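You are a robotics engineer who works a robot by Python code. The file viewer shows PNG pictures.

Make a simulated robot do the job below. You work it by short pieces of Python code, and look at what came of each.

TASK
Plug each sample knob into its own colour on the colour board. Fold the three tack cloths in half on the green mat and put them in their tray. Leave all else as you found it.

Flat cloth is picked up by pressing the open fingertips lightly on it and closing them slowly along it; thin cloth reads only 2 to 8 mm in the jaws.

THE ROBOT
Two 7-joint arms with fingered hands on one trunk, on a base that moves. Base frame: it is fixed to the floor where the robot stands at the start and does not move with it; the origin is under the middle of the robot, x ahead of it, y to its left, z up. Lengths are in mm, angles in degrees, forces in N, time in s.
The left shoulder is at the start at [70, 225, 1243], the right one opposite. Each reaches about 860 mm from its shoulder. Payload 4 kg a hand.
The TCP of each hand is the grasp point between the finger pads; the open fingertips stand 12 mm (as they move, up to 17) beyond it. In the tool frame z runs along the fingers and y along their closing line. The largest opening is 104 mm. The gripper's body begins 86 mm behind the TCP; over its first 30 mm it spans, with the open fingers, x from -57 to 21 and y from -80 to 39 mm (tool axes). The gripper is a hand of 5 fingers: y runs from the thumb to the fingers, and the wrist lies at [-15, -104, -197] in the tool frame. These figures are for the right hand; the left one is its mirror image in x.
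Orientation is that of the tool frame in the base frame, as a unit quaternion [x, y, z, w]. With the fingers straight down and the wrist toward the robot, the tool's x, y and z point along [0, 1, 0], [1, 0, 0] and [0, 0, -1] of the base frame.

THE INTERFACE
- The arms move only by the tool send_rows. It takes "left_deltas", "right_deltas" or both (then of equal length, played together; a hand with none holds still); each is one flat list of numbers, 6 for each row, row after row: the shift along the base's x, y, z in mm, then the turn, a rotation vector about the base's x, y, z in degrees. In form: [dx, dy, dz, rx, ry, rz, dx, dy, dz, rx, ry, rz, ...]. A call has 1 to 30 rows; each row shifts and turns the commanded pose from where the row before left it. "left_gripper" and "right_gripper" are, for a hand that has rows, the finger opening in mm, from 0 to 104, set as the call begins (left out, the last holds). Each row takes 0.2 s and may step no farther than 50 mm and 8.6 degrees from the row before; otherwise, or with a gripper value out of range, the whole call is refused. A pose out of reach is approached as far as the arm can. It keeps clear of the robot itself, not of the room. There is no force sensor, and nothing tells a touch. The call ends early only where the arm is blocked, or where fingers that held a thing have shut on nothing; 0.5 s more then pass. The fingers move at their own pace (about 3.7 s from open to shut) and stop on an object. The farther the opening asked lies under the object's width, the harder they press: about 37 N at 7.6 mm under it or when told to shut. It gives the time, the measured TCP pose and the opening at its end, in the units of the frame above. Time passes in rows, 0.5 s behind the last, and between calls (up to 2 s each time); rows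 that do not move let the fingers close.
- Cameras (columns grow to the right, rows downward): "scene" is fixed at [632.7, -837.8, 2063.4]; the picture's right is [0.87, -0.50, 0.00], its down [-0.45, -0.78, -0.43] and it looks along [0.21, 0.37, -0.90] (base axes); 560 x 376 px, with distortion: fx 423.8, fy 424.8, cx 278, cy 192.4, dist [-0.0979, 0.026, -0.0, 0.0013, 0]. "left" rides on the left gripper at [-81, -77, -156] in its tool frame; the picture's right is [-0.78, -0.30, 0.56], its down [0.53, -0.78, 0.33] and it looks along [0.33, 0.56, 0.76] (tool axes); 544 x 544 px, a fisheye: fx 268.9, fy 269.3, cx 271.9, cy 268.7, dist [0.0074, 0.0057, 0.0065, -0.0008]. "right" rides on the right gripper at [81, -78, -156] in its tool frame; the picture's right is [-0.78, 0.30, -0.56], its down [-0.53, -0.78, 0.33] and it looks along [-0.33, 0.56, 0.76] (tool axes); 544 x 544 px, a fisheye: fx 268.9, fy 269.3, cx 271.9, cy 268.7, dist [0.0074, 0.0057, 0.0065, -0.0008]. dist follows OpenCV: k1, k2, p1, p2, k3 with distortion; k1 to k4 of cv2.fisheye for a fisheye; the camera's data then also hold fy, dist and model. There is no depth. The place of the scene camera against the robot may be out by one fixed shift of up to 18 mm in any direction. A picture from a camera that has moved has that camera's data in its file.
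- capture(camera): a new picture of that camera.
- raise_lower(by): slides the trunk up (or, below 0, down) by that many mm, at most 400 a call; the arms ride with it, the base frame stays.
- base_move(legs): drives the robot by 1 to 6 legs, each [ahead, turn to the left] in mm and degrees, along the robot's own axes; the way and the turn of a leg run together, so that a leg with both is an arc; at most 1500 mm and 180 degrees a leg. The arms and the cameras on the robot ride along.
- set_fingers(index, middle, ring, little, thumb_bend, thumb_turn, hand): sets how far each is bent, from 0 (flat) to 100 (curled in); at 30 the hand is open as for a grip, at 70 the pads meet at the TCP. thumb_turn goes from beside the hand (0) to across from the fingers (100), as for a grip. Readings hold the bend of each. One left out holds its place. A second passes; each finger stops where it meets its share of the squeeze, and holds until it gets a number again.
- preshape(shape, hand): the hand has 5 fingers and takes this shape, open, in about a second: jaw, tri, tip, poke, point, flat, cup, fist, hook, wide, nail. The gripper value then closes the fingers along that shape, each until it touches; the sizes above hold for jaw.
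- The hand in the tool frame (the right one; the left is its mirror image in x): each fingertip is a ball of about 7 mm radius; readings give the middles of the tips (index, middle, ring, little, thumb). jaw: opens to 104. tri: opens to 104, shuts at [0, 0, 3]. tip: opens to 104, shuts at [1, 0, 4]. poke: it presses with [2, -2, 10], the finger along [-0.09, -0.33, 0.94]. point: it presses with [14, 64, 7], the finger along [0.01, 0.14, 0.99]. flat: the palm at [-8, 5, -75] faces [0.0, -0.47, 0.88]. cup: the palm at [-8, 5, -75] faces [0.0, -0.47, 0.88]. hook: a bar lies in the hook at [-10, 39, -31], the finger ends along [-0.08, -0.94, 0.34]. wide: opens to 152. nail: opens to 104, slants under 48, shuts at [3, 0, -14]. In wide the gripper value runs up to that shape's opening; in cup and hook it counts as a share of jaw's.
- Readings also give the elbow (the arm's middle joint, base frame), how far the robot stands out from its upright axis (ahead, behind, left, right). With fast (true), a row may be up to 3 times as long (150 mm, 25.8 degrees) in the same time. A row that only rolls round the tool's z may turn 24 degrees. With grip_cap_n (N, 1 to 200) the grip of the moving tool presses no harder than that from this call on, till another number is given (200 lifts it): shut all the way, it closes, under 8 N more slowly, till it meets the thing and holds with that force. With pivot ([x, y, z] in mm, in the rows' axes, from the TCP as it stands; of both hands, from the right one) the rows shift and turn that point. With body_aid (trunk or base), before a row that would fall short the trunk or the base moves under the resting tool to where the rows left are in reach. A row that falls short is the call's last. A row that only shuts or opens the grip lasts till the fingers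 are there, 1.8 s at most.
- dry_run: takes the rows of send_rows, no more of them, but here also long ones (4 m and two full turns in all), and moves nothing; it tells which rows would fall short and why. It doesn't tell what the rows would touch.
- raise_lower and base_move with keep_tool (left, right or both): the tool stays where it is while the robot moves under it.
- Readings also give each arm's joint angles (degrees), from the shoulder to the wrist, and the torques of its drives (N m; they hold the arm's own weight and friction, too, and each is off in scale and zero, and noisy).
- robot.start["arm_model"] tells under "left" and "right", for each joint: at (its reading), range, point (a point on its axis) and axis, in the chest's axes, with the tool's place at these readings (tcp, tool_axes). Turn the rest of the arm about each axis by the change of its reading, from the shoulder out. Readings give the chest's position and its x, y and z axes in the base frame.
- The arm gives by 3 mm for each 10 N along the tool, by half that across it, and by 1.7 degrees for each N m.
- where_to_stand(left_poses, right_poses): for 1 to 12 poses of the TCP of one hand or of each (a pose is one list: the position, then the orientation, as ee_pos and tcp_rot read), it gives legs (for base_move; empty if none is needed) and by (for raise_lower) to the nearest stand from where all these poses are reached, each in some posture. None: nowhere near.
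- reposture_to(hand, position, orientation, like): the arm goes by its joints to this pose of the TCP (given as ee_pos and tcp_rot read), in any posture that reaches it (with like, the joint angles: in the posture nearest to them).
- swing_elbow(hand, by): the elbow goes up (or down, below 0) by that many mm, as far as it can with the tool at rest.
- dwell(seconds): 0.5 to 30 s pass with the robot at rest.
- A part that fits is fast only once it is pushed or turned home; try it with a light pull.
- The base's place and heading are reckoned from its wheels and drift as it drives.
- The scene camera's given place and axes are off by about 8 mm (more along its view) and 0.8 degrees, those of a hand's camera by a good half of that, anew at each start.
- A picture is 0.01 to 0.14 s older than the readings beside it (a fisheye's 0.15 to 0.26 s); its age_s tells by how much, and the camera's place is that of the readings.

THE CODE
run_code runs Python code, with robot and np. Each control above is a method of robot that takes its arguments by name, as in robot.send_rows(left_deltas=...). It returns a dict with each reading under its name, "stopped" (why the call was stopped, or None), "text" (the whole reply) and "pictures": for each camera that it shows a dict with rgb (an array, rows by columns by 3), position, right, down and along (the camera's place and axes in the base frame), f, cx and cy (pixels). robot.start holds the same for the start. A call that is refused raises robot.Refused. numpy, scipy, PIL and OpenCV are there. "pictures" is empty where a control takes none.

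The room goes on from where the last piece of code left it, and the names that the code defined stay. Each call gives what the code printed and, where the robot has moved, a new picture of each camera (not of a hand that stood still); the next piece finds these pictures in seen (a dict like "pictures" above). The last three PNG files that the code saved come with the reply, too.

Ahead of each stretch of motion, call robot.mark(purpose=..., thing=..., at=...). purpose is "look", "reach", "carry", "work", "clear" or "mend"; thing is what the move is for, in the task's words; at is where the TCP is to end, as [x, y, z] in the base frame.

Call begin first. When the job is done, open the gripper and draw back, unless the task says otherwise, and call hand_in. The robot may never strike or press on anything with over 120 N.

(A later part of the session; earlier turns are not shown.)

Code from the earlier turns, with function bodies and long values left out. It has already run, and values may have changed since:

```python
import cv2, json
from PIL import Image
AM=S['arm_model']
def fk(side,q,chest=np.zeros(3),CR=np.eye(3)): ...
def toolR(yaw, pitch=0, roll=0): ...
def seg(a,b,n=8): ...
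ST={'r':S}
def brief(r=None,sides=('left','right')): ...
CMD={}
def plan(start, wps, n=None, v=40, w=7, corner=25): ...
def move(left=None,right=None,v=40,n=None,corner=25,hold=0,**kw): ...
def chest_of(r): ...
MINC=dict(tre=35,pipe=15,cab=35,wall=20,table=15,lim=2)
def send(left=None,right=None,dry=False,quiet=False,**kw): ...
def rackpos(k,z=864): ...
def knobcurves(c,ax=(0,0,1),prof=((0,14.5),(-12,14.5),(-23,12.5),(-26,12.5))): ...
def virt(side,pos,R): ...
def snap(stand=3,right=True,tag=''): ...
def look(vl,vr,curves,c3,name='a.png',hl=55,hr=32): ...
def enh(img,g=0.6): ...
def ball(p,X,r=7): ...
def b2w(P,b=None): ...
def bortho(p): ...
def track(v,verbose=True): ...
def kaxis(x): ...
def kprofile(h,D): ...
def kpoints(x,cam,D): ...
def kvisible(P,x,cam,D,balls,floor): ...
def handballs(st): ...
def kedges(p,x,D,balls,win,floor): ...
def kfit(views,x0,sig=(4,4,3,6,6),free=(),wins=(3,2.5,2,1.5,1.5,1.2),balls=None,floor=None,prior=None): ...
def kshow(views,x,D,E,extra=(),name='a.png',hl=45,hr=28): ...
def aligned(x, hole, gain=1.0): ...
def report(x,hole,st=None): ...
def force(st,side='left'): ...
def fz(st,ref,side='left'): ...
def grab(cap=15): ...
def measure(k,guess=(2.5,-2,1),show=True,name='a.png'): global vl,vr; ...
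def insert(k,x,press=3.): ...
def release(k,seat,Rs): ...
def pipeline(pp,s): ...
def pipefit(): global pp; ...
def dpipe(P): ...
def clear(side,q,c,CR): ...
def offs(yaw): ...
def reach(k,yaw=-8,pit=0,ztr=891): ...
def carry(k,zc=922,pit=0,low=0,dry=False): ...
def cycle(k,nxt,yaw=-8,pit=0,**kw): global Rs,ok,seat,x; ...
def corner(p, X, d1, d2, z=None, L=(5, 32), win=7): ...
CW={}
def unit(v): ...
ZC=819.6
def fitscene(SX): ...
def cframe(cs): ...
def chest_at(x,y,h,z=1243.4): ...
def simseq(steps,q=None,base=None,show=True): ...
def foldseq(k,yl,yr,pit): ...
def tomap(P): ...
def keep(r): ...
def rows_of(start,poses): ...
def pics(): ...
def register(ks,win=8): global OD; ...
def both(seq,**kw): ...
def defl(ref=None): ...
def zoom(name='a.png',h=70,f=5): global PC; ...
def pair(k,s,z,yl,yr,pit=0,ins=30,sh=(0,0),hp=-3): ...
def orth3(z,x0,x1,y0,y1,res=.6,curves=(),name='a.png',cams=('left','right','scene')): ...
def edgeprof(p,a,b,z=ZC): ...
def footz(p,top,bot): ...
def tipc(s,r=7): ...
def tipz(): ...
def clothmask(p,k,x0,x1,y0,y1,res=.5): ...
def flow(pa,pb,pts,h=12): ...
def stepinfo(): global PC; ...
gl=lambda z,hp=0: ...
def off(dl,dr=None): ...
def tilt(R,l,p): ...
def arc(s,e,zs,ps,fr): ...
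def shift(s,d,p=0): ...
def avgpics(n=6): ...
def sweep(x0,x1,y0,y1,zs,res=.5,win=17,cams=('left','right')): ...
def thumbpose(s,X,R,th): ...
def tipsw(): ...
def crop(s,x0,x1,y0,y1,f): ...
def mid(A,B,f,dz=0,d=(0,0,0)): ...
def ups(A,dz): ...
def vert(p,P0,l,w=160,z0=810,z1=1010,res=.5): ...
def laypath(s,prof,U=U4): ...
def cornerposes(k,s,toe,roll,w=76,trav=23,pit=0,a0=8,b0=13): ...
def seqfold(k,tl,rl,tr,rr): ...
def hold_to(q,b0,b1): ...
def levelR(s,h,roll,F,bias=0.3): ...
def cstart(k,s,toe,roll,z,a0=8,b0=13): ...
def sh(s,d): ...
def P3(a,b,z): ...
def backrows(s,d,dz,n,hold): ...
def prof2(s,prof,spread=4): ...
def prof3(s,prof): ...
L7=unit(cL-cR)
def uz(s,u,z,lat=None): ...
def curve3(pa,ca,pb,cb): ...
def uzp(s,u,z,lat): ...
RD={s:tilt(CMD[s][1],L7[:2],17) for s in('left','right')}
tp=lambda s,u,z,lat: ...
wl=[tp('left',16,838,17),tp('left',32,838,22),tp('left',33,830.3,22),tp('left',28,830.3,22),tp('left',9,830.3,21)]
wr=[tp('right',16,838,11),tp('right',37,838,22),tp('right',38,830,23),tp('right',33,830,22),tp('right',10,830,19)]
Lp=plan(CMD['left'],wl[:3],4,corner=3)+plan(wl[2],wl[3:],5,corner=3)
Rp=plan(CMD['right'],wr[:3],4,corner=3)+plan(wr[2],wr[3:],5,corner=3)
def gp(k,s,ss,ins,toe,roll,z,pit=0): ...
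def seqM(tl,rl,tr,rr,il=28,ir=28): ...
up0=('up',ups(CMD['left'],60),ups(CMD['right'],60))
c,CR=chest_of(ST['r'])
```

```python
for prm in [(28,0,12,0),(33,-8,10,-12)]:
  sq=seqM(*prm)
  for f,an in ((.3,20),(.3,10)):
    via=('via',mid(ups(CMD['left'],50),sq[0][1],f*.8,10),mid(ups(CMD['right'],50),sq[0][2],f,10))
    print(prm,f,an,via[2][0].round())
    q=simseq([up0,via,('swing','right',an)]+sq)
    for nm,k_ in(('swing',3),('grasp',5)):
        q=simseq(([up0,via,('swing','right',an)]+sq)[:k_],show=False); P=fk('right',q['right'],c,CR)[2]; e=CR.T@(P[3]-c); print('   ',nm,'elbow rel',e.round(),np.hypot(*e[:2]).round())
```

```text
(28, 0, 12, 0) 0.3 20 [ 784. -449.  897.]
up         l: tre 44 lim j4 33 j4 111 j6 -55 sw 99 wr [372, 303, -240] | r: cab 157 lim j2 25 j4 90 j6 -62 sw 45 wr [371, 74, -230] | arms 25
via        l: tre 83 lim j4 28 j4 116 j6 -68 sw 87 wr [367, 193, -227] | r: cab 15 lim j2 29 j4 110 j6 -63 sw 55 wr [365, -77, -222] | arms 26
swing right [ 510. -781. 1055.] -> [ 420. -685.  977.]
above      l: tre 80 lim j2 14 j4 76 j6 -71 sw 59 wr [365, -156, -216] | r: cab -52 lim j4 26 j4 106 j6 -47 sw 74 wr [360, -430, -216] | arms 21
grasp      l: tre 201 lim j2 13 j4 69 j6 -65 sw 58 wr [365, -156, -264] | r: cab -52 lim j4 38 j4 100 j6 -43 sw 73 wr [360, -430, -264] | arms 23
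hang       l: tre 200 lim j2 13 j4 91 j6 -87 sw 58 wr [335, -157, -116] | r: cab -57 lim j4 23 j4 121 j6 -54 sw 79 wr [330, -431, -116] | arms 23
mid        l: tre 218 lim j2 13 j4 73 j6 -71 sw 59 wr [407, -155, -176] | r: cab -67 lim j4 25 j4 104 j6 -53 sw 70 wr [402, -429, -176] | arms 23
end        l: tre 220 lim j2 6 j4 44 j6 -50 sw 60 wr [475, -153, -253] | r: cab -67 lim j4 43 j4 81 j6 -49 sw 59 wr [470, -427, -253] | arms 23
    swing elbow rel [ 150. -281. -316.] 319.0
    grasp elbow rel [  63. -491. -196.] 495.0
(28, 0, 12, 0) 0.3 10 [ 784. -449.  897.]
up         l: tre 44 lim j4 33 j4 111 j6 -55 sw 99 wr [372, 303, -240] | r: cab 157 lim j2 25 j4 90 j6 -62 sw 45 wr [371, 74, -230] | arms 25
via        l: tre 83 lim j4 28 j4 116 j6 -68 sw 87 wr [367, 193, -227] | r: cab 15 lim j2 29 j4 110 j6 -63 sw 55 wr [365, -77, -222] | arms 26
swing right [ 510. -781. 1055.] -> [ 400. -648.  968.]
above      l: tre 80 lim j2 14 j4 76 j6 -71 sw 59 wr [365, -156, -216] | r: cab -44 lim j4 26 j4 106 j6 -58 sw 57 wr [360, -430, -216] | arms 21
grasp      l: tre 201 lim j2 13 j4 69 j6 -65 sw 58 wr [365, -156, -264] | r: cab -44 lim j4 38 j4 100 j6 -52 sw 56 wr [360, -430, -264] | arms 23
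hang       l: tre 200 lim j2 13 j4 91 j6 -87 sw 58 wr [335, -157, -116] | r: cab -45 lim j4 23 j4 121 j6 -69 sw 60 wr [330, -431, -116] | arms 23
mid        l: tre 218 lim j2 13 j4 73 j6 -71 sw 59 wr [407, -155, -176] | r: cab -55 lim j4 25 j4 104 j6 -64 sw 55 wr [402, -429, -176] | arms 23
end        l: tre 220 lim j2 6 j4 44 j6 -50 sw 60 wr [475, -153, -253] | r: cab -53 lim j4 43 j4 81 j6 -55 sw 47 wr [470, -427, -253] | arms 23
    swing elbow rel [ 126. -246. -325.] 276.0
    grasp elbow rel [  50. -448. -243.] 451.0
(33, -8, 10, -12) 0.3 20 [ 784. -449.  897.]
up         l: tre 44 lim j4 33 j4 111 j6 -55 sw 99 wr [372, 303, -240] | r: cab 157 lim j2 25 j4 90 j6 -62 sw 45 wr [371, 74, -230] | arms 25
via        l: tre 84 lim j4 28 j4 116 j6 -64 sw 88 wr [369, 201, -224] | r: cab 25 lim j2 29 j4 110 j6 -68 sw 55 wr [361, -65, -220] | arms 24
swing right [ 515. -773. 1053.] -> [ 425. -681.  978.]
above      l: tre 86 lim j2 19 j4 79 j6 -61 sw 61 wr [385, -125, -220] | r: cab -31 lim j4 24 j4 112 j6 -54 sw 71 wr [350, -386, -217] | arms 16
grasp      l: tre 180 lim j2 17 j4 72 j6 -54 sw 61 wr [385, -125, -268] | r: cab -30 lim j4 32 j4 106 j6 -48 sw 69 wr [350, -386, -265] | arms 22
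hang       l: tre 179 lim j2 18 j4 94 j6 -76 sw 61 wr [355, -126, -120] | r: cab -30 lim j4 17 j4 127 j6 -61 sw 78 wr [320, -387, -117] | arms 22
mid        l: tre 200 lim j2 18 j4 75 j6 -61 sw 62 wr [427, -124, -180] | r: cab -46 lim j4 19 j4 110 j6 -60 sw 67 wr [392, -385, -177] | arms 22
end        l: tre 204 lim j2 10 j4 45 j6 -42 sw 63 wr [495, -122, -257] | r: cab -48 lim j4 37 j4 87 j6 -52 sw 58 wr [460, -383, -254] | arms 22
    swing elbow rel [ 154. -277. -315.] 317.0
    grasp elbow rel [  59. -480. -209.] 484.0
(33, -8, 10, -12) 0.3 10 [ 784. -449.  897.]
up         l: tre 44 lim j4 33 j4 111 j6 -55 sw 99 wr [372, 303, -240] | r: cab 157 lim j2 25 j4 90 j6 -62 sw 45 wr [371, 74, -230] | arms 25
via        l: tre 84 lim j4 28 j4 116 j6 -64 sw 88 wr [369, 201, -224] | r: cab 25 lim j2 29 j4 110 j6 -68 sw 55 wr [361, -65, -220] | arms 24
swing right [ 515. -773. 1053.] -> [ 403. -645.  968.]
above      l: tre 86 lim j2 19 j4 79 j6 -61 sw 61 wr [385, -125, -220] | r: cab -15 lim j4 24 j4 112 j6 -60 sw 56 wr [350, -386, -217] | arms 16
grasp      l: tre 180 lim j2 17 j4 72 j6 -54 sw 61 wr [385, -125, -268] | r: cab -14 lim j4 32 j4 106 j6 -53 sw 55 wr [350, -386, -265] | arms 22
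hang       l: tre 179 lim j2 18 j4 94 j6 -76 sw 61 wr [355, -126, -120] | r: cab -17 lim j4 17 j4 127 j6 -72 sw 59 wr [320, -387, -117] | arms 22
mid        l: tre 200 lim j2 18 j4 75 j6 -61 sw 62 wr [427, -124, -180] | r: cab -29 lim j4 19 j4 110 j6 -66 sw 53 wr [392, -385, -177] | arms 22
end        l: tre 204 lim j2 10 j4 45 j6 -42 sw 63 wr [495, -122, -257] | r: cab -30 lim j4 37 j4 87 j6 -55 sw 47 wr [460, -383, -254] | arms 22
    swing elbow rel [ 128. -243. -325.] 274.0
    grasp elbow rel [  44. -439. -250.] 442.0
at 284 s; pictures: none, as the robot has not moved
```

```python
def elrel(steps,base=None):
    q=simseq(steps,show=False); c_,CR_=chest_at(*base) if base else (c,CR); P=fk('right',q['right'],c_,CR_)[2]; e=CR_.T@(P[3]-c_); return e.round().tolist(),round(np.hypot(*e[:2]))
prm=(33,-8,10,-12); sq=seqM(*prm)
V=lambda f,fl=None:('via',mid(ups(CMD['left'],50),sq[0][1],f*.85 if fl is None else fl,10),mid(ups(CMD['right'],50),sq[0][2],f,10))
st=[up0,V(.3),('swing','right',12),V(.8),('swing','right',5)]+sq; simseq(st); print([elrel(st[:k]) for k in(3,5,7,8,10)])
for base in [(308,-391,-32,1293),(308,-391,-40,1293),(340,-400,-35,1293)]:
    print(base); st=[up0,V(.25),('swing','right',12),('base',base)]+sq; simseq(st); print([elrel(st[:k],base) for k in(6,7,9)])
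```

```text
up         l: tre 44 lim j4 33 j4 111 j6 -55 sw 99 wr [372, 303, -240] | r: cab 157 lim j2 25 j4 90 j6 -62 sw 45 wr [371, 74, -230] | arms 25
via        l: tre 84 lim j4 28 j4 116 j6 -65 sw 87 wr [369, 195, -223] | r: cab 25 lim j2 29 j4 110 j6 -68 sw 55 wr [361, -65, -220] | arms 22
swing right [ 515. -773. 1053.] -> [ 407. -652.  970.]
via        l: tre 84 lim j4 28 j4 104 j6 -71 sw 70 wr [375, 14, -209] | r: cab 43 lim j4 24 j4 119 j6 -66 sw 45 wr [351, -294, -209] | arms 25
swing right [ 327. -812. 1024.] -> [ 343. -644.  963.]
above      l: tre 102 lim j2 19 j4 79 j6 -61 sw 61 wr [385, -125, -220] | r: cab 39 lim j4 25 j4 112 j6 -75 sw 15 wr [350, -386, -217] | arms 22
grasp      l: tre 180 lim j2 17 j4 72 j6 -54 sw 61 wr [385, -125, -268] | r: cab 39 lim j4 32 j4 106 j6 -67 sw 15 wr [350, -386, -265] | arms 22
hang       l: tre 179 lim j2 18 j4 94 j6 -76 sw 61 wr [355, -126, -120] | r: cab 26 lim j4 17 j4 127 j6 -94 sw 17 wr [320, -387, -117] | arms 22
mid        l: tre 200 lim j2 18 j4 75 j6 -61 sw 62 wr [427, -124, -180] | r: cab 28 lim j4 19 j4 110 j6 -81 sw 14 wr [392, -385, -177] | arms 22
end        l: tre 204 lim j2 10 j4 45 j6 -42 sw 63 wr [495, -122, -257] | r: cab 46 lim j6 35 j4 87 j6 -65 sw 11 wr [460, -383, -254] | arms 22
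[([133.0, -250.0, -323.0], 283), ([69.0, -249.0, -330.0], 258), ([60.0, -293.0, -323.0], 299), ([86.0, -330.0, -313.0], 341), ([164.0, -305.0, -307.0], 346)]
(308, -391, -32, 1293)
up         l: tre 44 lim j4 33 j4 111 j6 -55 sw 99 wr [372, 303, -240] | r: cab 157 lim j2 25 j4 90 j6 -62 sw 45 wr [371, 74, -230] | arms 25
via        l: tre 83 lim j4 28 j4 116 j6 -63 sw 89 wr [369, 213, -226] | r: cab 47 lim j2 28 j4 108 j6 -67 sw 52 wr [362, -42, -222] | arms 22
swing right [ 525. -752. 1047.] -> [ 419. -643.  971.]
base (308, -391, -32, 1293) l: tre 98 cab 393 r: tre 317 cab 164 foot 62
above      l: tre 183 lim j4 29 j4 103 j6 -70 sw 68 wr [397, 51, -220] | r: cab 1 lim j2 30 j4 95 j6 -65 sw 38 wr [477, -201, -217] | arms 5
grasp      l: tre 212 lim j4 42 j4 96 j6 -64 sw 68 wr [397, 51, -268] | r: cab 1 lim j2 46 j4 89 j6 -57 sw 38 wr [477, -201, -265] | arms 22
hang       l: tre 215 lim j4 28 j4 116 j6 -86 sw 66 wr [371, 37, -120] | r: cab -4 lim j4 33 j4 111 j6 -81 sw 39 wr [450, -214, -117] | arms 22
mid        l: tre 235 lim j4 30 j4 102 j6 -69 sw 70 wr [435, 70, -180] | r: cab -6 lim j6 35 j4 90 j6 -69 sw 36 wr [514, -182, -177] | arms 22
end        l: tre 231 lim j4 44 j4 81 j6 -52 sw 73 wr [496, 100, -257] | r: cab -2 lim j2 33 j4 62 j6 -53 sw 33 wr [575, -151, -254] | arms 22
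[([202.0, -345.0, -278.0], 400), ([222.0, -379.0, -250.0], 439), ([289.0, -273.0, -242.0], 398)]
(308, -391, -40, 1293)
up         l: tre 44 lim j4 33 j4 111 j6 -55 sw 99 wr [372, 303, -240] | r: cab 157 lim j2 25 j4 90 j6 -62 sw 45 wr [371, 74, -230] | arms 25
via        l: tre 83 lim j4 28 j4 116 j6 -63 sw 89 wr [369, 213, -226] | r: cab 47 lim j2 28 j4 108 j6 -67 sw 52 wr [362, -42, -222] | arms 22
swing right [ 525. -752. 1047.] -> [ 419. -643.  971.]
base (308, -391, -40, 1293) l: tre 98 cab 339 r: tre 317 cab 153 foot 62
above      l: tre 234 lim j4 29 j4 109 j6 -71 sw 72 wr [386, 106, -220] | r: cab 8 lim j2 29 j4 87 j6 -64 sw 34 wr [500, -132, -217] | arms 1
grasp      l: tre 235 lim j4 35 j4 103 j6 -66 sw 72 wr [386, 106, -268] | r: cab 8 lim j2 38 j4 81 j6 -57 sw 34 wr [500, -132, -265] | arms 22
hang       l: tre 238 lim j4 22 j4 122 j6 -88 sw 69 wr [362, 88, -120] | r: cab 1 lim j6 35 j4 103 j6 -80 sw 35 wr [475, -149, -117] | arms 22
mid        l: tre 256 lim j4 23 j4 109 j6 -71 sw 73 wr [421, 129, -180] | r: cab 1 lim j2 35 j4 82 j6 -68 sw 33 wr [535, -108, -177] | arms 22
end        l: tre 250 lim j4 37 j4 89 j6 -53 sw 77 wr [477, 168, -257] | r: cab 8 lim j2 23 j4 49 j6 -48 sw 31 wr [590, -70, -254] | arms 22
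[([238.0, -298.0, -275.0], 381), ([260.0, -329.0, -250.0], 419), ([316.0, -212.0, -220.0], 380)]
(340, -400, -35, 1293)
up         l: tre 44 lim j4 33 j4 111 j6 -55 sw 99 wr [372, 303, -240] | r: cab 157 lim j2 25 j4 90 j6 -62 sw 45 wr [371, 74, -230] | arms 25
via        l: tre 83 lim j4 28 j4 116 j6 -63 sw 89 wr [369, 213, -226] | r: cab 47 lim j2 28 j4 108 j6 -67 sw 52 wr [362, -42, -222] | arms 22
swing right [ 525. -752. 1047.] -> [ 419. -643.  971.]
base (340, -400, -35, 1293) l: tre 98 cab 381 r: tre 317 cab 150 foot 63
above      l: tre 221 lim j4 28 j4 110 j6 -75 sw 67 wr [363, 60, -220] | r: cab -0 lim j2 30 j4 100 j6 -66 sw 38 wr [455, -186, -217] | arms 3
grasp      l: tre 231 lim j4 35 j4 103 j6 -69 sw 66 wr [363, 60, -268] | r: cab 0 lim j4 45 j4 93 j6 -58 sw 38 wr [455, -186, -265] | arms 22
hang       l: tre 234 lim j4 21 j4 123 j6 -92 sw 64 wr [337, 46, -120] | r: cab -5 lim j4 29 j4 115 j6 -82 sw 39 wr [429, -201, -117] | arms 22
mid        l: tre 252 lim j4 23 j4 110 j6 -74 sw 69 wr [399, 81, -180] | r: cab -8 lim j4 31 j4 95 j6 -71 sw 36 wr [492, -166, -177] | arms 22
end        l: tre 246 lim j4 36 j4 91 j6 -57 sw 73 wr [458, 115, -257] | r: cab -5 lim j2 34 j4 68 j6 -55 sw 33 wr [551, -132, -254] | arms 22
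[([190.0, -347.0, -283.0], 396), ([214.0, -379.0, -254.0], 435), ([275.0, -276.0, -254.0], 389)]
at 284 s; pictures: none, as the robot has not moved
```

```python
def armsep(A,B):
    out=[]
    for s,(p,R) in(('left',A),('right',B)):
        sx=1 if s=='right' else -1; pts=list(seg(p+R@np.array([-15*sx,-104,-197]),p+R@np.array([-15*sx,10,-70]),12)); rad=[42]*12
        for v,r_ in(([85,-82,-166],26),([50,-95,-180],12),([0,45,0],10),([0,-45,0],10),([-20,50,-50],32)): pts.append(p+R@(np.array(v)*[sx,1,1]));rad.append(r_)
        out.append((np.array(pts),np.array(rad)))
    (a,ra),(b,rb)=out; return (np.linalg.norm(a[:,None]-b[None],axis=2)-ra[:,None]-rb[None]).min()
for rl,rr in((-8,-12),(-12,-15),(-12,-20),(-16,-16),(0,-20)):
    print(rl,rr,[(tl,tr,round(armsep(gp('grey','left',118,26,tl,rl,832),gp('grey','right',118,26,tr,rr,832)))) for tl,tr in((15,5),(20,0),(20,10),(25,0),(25,10),(30,0),(30,-10))])
```

```text
-8 -12 [(15, 5, -7), (20, 0, -4), (20, 10, 6), (25, 0, 3), (25, 10, 13), (30, 0, 10), (30, -10, 12)]
-12 -15 [(15, 5, 3), (20, 0, 5), (20, 10, 16), (25, 0, 11), (25, 10, 23), (30, 0, 17), (30, -10, 17)]
-12 -20 [(15, 5, 7), (20, 0, 8), (20, 10, 16), (25, 0, 12), (25, 10, 21), (30, 0, 17), (30, -10, 20)]
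-16 -16 [(15, 5, 14), (20, 0, 14), (20, 10, 27), (25, 0, 20), (25, 10, 34), (30, 0, 26), (30, -10, 23)]
0 -20 [(15, 5, -14), (20, 0, -12), (20, 10, -12), (25, 0, -4), (25, 10, -9), (30, 0, 0), (30, -10, 3)]
at 284 s; pictures: none, as the robot has not moved
```

```python
prm=(23,-13,10,-16); sq=seqM(*prm,il=26,ir=26)
S0={s:ups(CMD[s],50) for s in('left','right')}
def Vp(f,fl): return mid(S0['left'],sq[0][1],fl,10),mid(S0['right'],sq[0][2],f,10)
a,b=Vp(.3,.24)
robot.mark(purpose='clear',thing='cream tack cloth',at=[float(v) for v in a[0]])
r=move(left=[ups(CMD['left'],35),a],right=[ups(CMD['right'],35),b],v=30,corner=20,lg=70,rg=70); brief()
robot.mark(purpose='reach',thing='grey tack cloth',at=[float(v) for v in sq[0][2][0]])
r=keep(robot.swing_elbow(hand='right',by=float(968-ST['r']['right_elbow'][2]))); brief()
a,b=Vp(.84,.78); move(left=[a],right=[b],v=34,dry=True)
```

```text
left tre 46 pipe 180 cab 540 wall 273 table 61 lim 28 | el [ 605.5   49.5 1160. ] sw 87
right tre 202 pipe 305 cab 27 wall 404 table 63 lim 25 | el [ 517.3 -770.8 1053. ] sw 55
arms 25
Traceback (most recent call last):
  File "code142", line 6, in <module>
    r=move(left=[ups(CMD['left'],35),a],right=[ups(CMD['right'],35),b],v=30,corner=20,lg=70,rg=70); brief()
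  File "code20", line 43, in move
    return send(pl_,pr_,**kw)
  File "code24", line 23, in send
    if bad: raise RuntimeError(f'clearance {bad}')
            ^^^^^^^^^^^^^^^^^^^^^^^^^^^^^^^^^^^^^^
RuntimeError: clearance [('right', 'cab', 27)]
at 284 s; pictures: none, as the robot has not moved
```

```python
a,b=Vp(.26,.21)
robot.mark(purpose='clear',thing='cream tack cloth',at=[float(v) for v in a[0]])
r=move(left=[ups(CMD['left'],35),a],right=[ups(CMD['right'],35),b],v=30,corner=20,lg=70,rg=70); brief()
robot.mark(purpose='reach',thing='grey tack cloth',at=[float(v) for v in sq[0][2][0]])
r=keep(robot.swing_elbow(hand='right',by=float(966-ST['r']['right_elbow'][2]))); brief()
a,b=Vp(.82,.76); move(left=[a],right=[b],v=34,dry=True)
```

```text
left tre 47 pipe 180 cab 553 wall 273 table 61 lim 28 | el [ 599.6   57.4 1164.7] sw 89
right tre 202 pipe 305 cab 45 wall 404 table 64 lim 25 | el [ 524.5 -754.6 1048.7] sw 53
arms 24
t 286.4 stopped None base [307.8, -391.4, -7.0] chest [304.7, -388.7, 1293.9]
  left [841.9, -232.9, 897.1] [0.8085, 0.5618, 0.1751, -0.0039] w 68.0 el [598.0, 58.0, 1165.0] q [52.5, 53.4, -89.7, 115.5, 2.4, -63.9, 68.4]
  right [789.2, -427.4, 897.5] [0.588, 0.8032, 0.0609, 0.073] w 69.1 el [526.0, -755.0, 1051.0] q [37.4, 23.3, -72.3, 108.1, 3.8, -68.2, 54.0]
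t 287.7 stopped None base [307.8, -391.4, -7.0] chest [304.3, -387.5, 1293.2]
  left [841.3, -232.2, 897.2] [0.8087, 0.5619, 0.1741, -0.0029] w 68.0 el [598.0, 58.0, 1164.0] q [52.6, 53.5, -89.7, 115.6, 2.5, -64.0, 68.3]
  right [788.7, -425.7, 897.3] [0.5874, 0.8037, 0.061, 0.073] w 69.1 el [417.0, -642.0, 971.0] q [9.9, 4.5, -38.9, 108.1, -5.6, -67.7, 16.7]
left tre 76 pipe 180 cab 315 wall 366 table 101 lim 28 | el [ 661.6 -141.1 1092.9] sw 64
right tre 331 pipe 384 cab 41 wall 330 table 91 lim 23 | el [ 324.9 -819.3 1031.3] sw 47
arms 19
[] every row is in reach
at 288 s; pictures: scene, right, left
```

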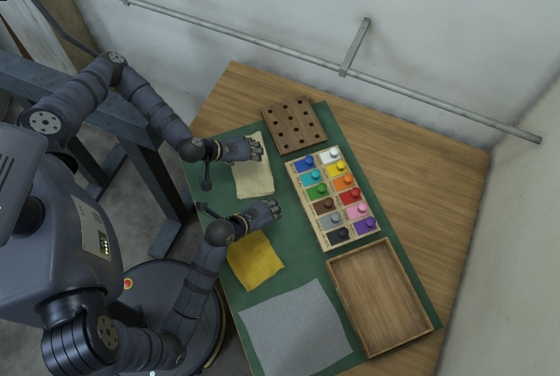

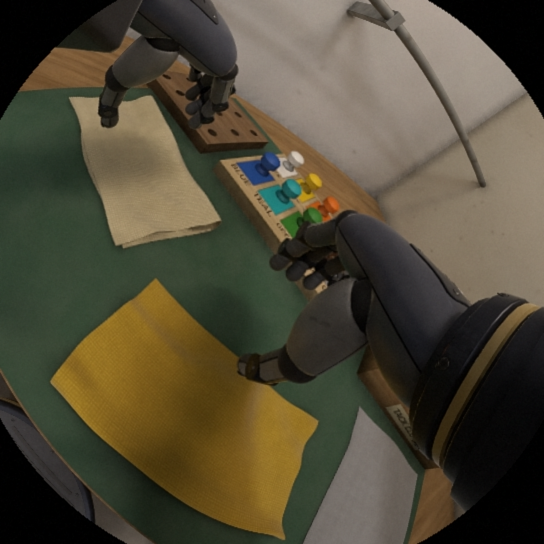

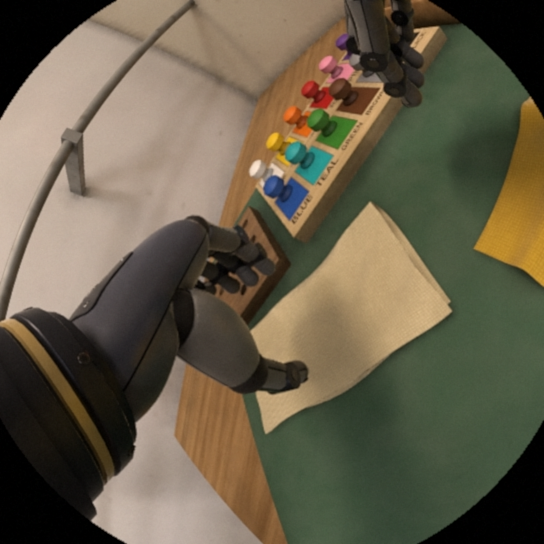

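```python
PC=avgpics(4); PCa=PC
orth3(ZC+5,630,1000,-620,-60,res=1.0,name='a.png')
a,b=Vp(.82,.76); r=move(left=[a],right=[b],v=34); brief()
r=keep(robot.swing_elbow(hand='right',by=float(962-ST['r']['right_elbow'][2]))); brief()
simseq(sq)
```

```text
left tre 76 pipe 180 cab 315 wall 366 table 101 lim 28 | el [ 661.6 -141.1 1092.9] sw 64
right tre 331 pipe 384 cab 41 wall 330 table 91 lim 23 | el [ 324.9 -819.3 1031.3] sw 47
arms 19
t 290.6 stopped None base [307.8, -391.4, -7.0] chest [304.8, -388.0, 1293.5]
  left [763.3, -525.2, 892.4] [0.8465, 0.5307, -0.016, 0.039] w 68.0 el [661.0, -140.0, 1092.0] q [51.4, 14.6, -85.8, 100.2, 16.3, -71.8, 72.0]
  right [730.8, -734.1, 891.8] [0.6515, 0.7508, -0.0541, 0.095] w 69.1 el [332.0, -846.0, 1053.0] q [-1.9, 44.4, -17.5, 119.8, 18.5, -63.9, 17.4]
t 292.2 stopped None base [307.8, -391.4, -7.0] chest [304.7, -388.8, 1293.7]
  left [762.7, -525.8, 892.2] [0.8465, 0.5307, -0.015, 0.039] w 68.0 el [663.0, -140.0, 1095.0] q [52.1, 14.7, -86.7, 100.2, 16.5, -71.6, 72.9]
  right [730.9, -734.3, 891.7] [0.6514, 0.7506, -0.057, 0.095] w 69.1 el [333.0, -670.0, 967.0] q [-5.0, 8.4, 8.0, 119.8, 11.9, -74.7, -22.0]
above      l: tre 107 lim j2 20 j4 81 j6 -63 sw 58 wr [376, -120, -225] | r: cab 40 lim j4 25 j4 114 j6 -72 sw 21 wr [347, -375, -220] | arms 22
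grasp      l: tre 169 lim j2 18 j4 74 j6 -56 sw 57 wr [376, -120, -273] | r: cab 40 lim j4 31 j4 107 j6 -63 sw 21 wr [347, -375, -268] | arms 22
hang       l: tre 168 lim j2 19 j4 95 j6 -79 sw 57 wr [346, -121, -125] | r: cab 29 lim j4 15 j4 129 j6 -90 sw 22 wr [317, -376, -120] | arms 22
mid        l: tre 188 lim j2 19 j4 78 j6 -64 sw 59 wr [418, -119, -185] | r: cab 30 lim j4 17 j4 111 j6 -78 sw 19 wr [389, -374, -180] | arms 22
end        l: tre 192 lim j2 12 j4 49 j6 -44 sw 60 wr [486, -117, -262] | r: cab 42 lim j4 35 j4 88 j6 -63 sw 16 wr [457, -372, -257] | arms 22
at 292 s; pictures: scene, right, left, a.png
```

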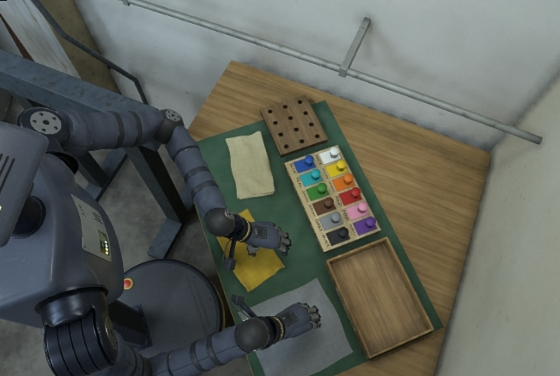

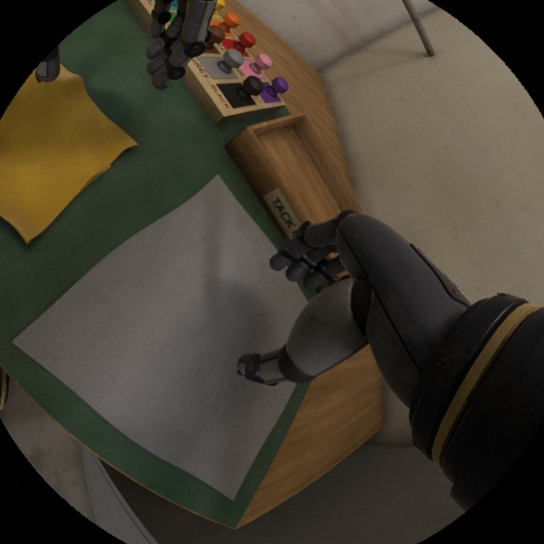

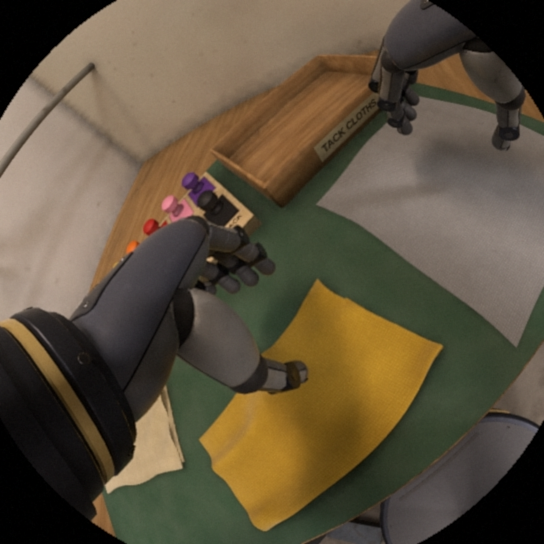

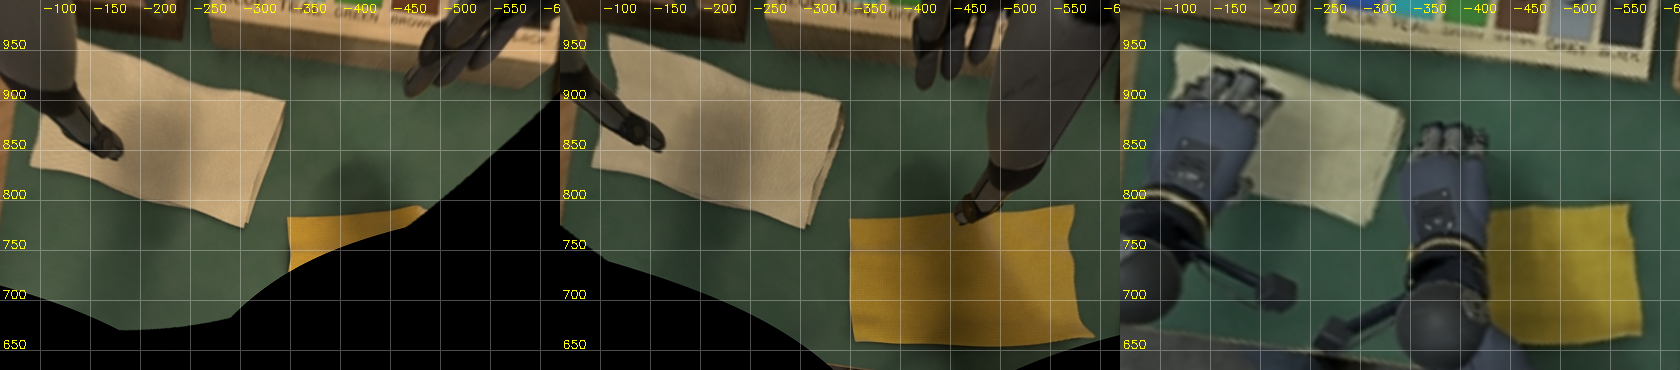

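```python
PC=avgpics(6); PCb=PC
orth3(ZC,560,920,-900,-540,res=.7,name='a.png',curves=[CW['grey']])
Image.fromarray(np.hstack([cv2.resize(enh(PC['right']['rgb'][110:260,0:150],.7),None,fx=6,fy=6,interpolation=cv2.INTER_CUBIC),cv2.resize(enh(PC['left']['rgb'][250:400,300:450],.8),None,fx=6,fy=6,interpolation=cv2.INTER_CUBIC)])).save('b.png')
```

```text
at 292 s; pictures: a.png, b.png
```

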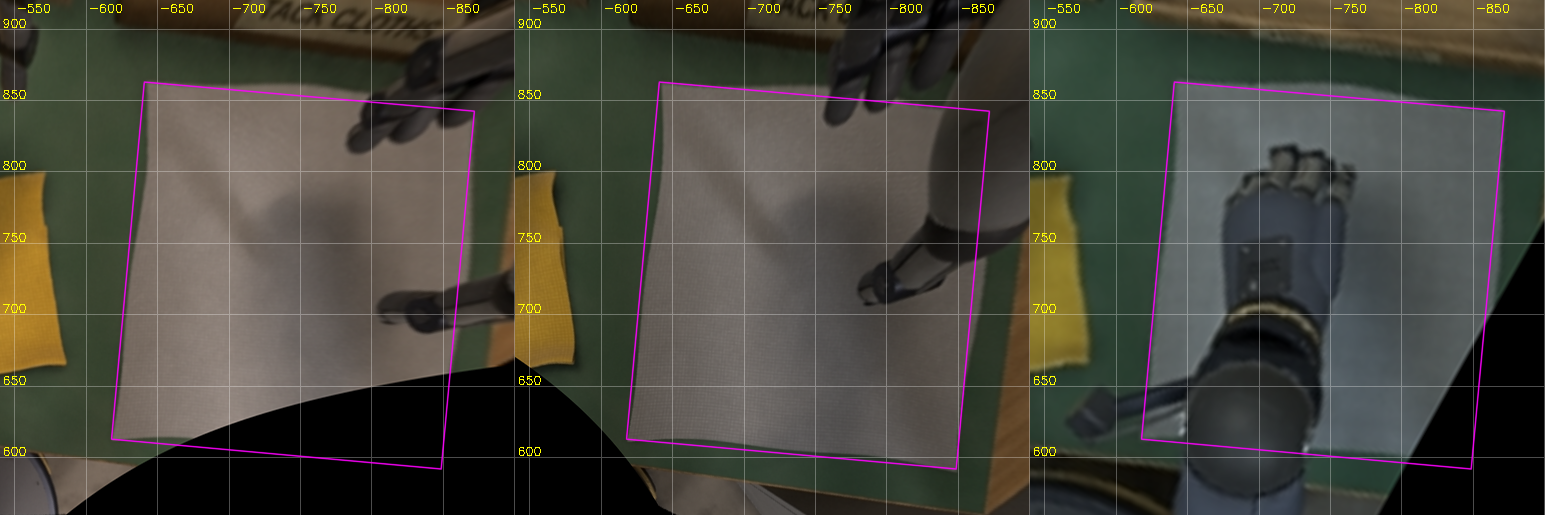

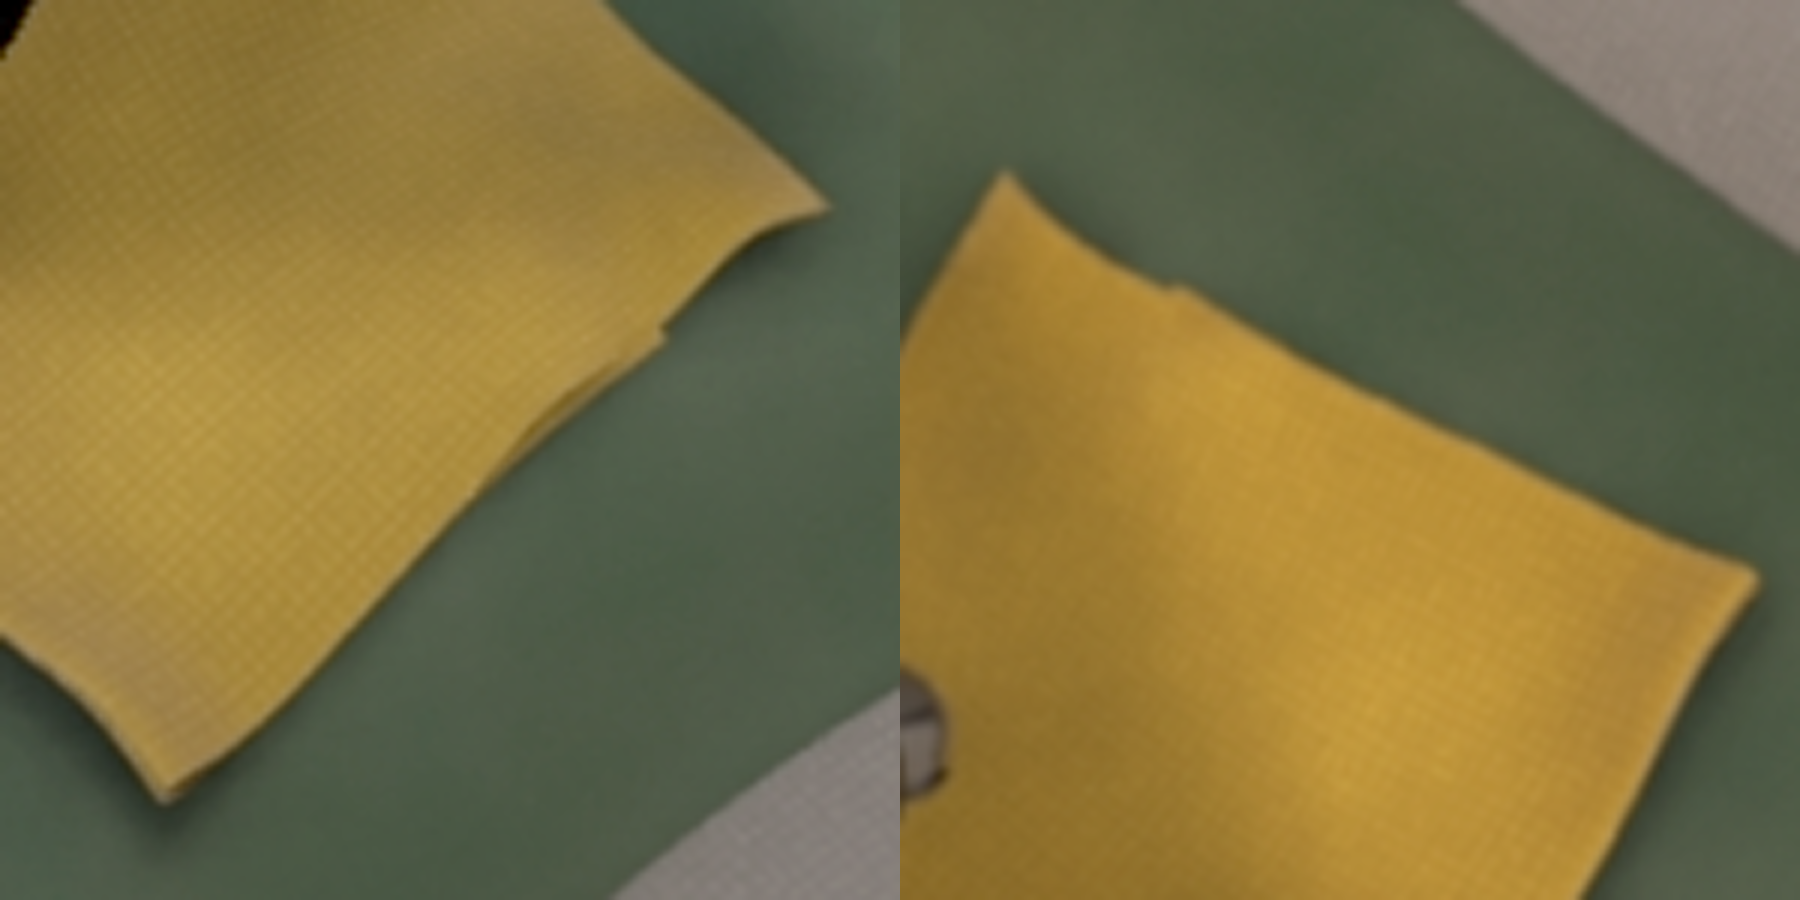

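```python
UG,LG,HG=cframe(CW['grey']); UG=np.r_[UG,0]; LG=np.r_[LG,0]
def mstart(s,xy,h,roll,z):
    F=ST['r'][s+'_fingertips']; R,p=levelR(s,h,roll,F); P=np.r_[xy,0.]; P[2]=z-(R@np.array(F[4]))[2]; print(s,'pitch',round(p,1),P.round(1)); return (P,R)
mL=mstart('left',(737,-665),HG-23,-13,826.6); mR=mstart('right',(722,-840),HG+10,-16,826.6)
hL=ups(mL,14); hR=ups(mR,14)
r=move(left=[mid(CMD['left'],hL,.8,14),hL],right=[mid(CMD['right'],hR,.8,14),hR],n=8,hold=1); brief(); tipsw()
q=np.array(ST['r']['right_joint angles']); c,CR=chest_of(ST['r']); print(clear('right',q,c,CR))
PC=pics(); orth3(ZC,560,920,-900,-540,res=.7,name='a.png',curves=[CW['grey']])
```

```text
left pitch 2.2 [ 737.  -665.   831.6]
right pitch 1.5 [ 722.  -840.   830.7]
left tre 106 pipe 262 cab 214 wall 381 table 51 lim 17 | el [ 633.8 -254.9 1073.8] sw 57
right tre 578 pipe 593 cab 37 wall 252 table 56 lim 25 | el [ 321.1 -711.2  976.9] sw 21
arms 21
t 294.4 stopped None base [307.8, -391.4, -7.0] chest [304.7, -388.4, 1292.9]
  left [737.0, -664.3, 845.7] [0.8514, 0.5116, -0.089, 0.074] w 68.0 el [634.0, -254.0, 1073.0] q [47.5, -5.6, -87.1, 73.3, 15.2, -56.8, 74.4]
  right [722.6, -839.5, 844.7] [0.6705, 0.7288, -0.0841, 0.111] w 69.1 el [316.0, -727.0, 982.0] q [-7.1, 18.6, 14.0, 106.9, 20.1, -62.2, -24.4]
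left [[771.4, -690.5, 844.8], [778.6, -674.8, 841.2], [788.0, -660.9, 840.9], [796.9, -645.0, 850.7], [698.5, -645.3, 840.9]]
right [[764.6, -832.0, 841.0], [766.1, -846.8, 845.3], [766.7, -861.8, 852.6], [769.6, -873.4, 869.7], [680.7, -844.2, 840.6]]
{'tre': np.float64(648.1275429228109), 'pipe': np.float64(668.7085231991479), 'cab': np.float64(31.429803228335025), 'wall': np.float64(251.7692983082609), 'table': np.float64(56.08527994721396)}
at 294 s; pictures: scene, right, left, a.png
```

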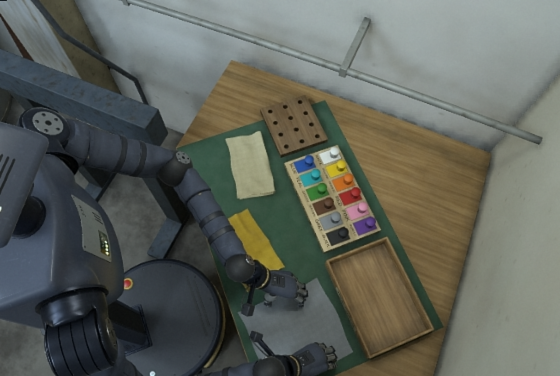

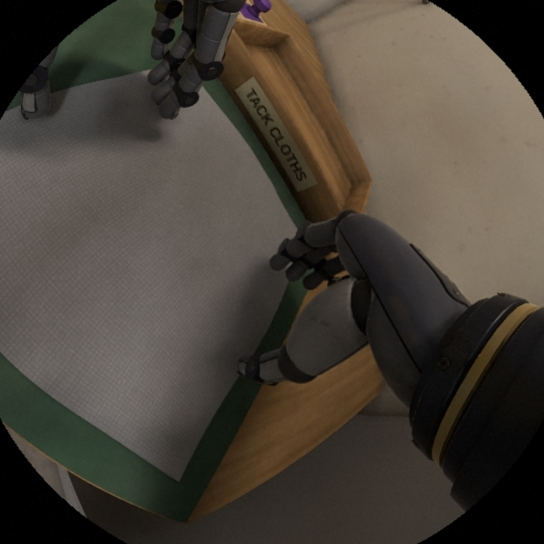

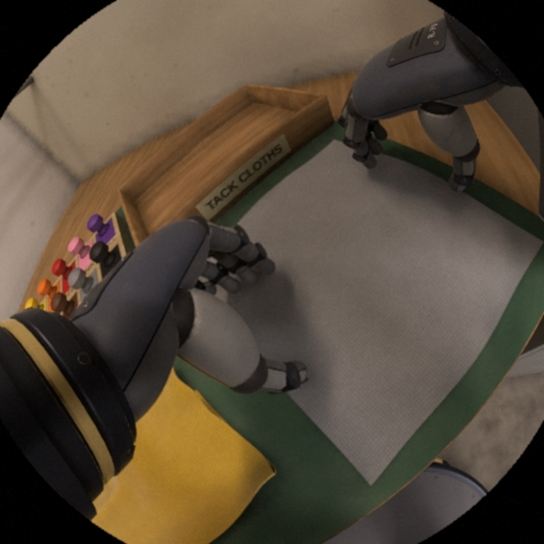

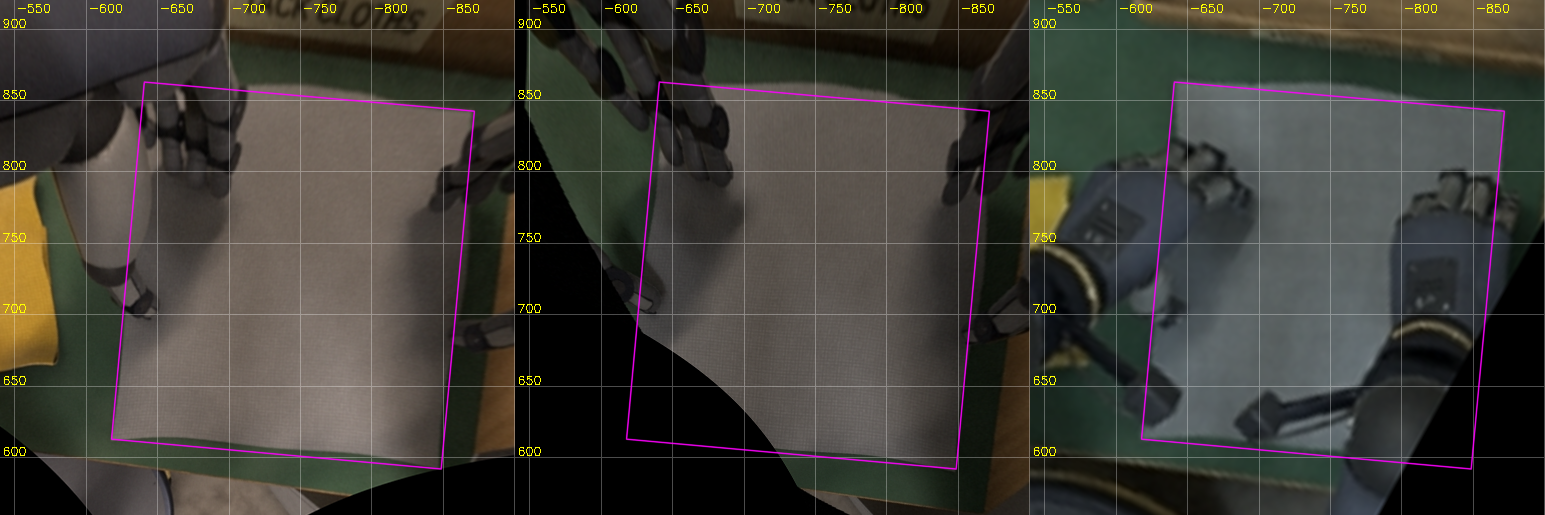

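```python
MINC['cab']=22
robot.mark(purpose='reach',thing='grey tack cloth (pinch its middle line)',at=[float(v) for v in mL[0]])
mL=(mL[0]+[0,0,-.2],mL[1])
r=move(left=[mL],right=[mR],n=3,quiet=True); tipsw()
r=send([mL]*4,[mR]*4,lg=46,rg=46,grip_cap_n=10,quiet=True); brief(); tipsw(); zoom('b.png',h=130,f=2.5); orth3(ZC,560,920,-900,-540,res=.7,name='a.png',curves=[CW['grey']])
```

```text
left [[771.6, -690.8, 832.7], [778.8, -675.1, 829.2], [788.2, -661.2, 828.8], [797.1, -645.3, 838.6], [698.7, -645.6, 828.7]]
right [[764.4, -831.7, 829.4], [765.9, -846.5, 833.8], [766.5, -861.5, 841.2], [769.3, -873.0, 858.3], [679.1, -845.1, 829.8]]
STOPPED stopped in row 4 (left hand): the held thing left the tool; the commanded pose is now the measured one
t 297.1 stopped stopped in row 4 (left hand): the held thing left the tool; the commanded pose is now the measured one base [307.8, -391.4, -7.0] chest [304.8, -388.4, 1292.8]
  left [738.3, -665.3, 834.6] [0.8521, 0.5105, -0.086, 0.0769] w 45.7 el [630.0, -256.0, 1069.0] q [46.5, -6.1, -87.3, 71.3, 13.8, -55.0, 74.5]
  right [723.8, -839.0, 833.7] [0.6714, 0.7277, -0.0811, 0.114] w 37.1 el [314.0, -724.0, 981.0] q [-7.4, 18.2, 13.6, 105.3, 20.1, -59.8, -24.9]
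left [[762.5, -685.3, 832.6], [770.0, -670.8, 828.9], [778.1, -655.1, 828.0], [787.4, -641.1, 837.3], [711.0, -651.0, 830.5]]
right [[749.2, -831.8, 829.7], [751.1, -847.4, 833.8], [746.2, -862.6, 842.2], [749.5, -874.3, 857.9], [701.2, -841.2, 830.9]]
at 297 s; pictures: scene, right, left, b.png, a.png
```

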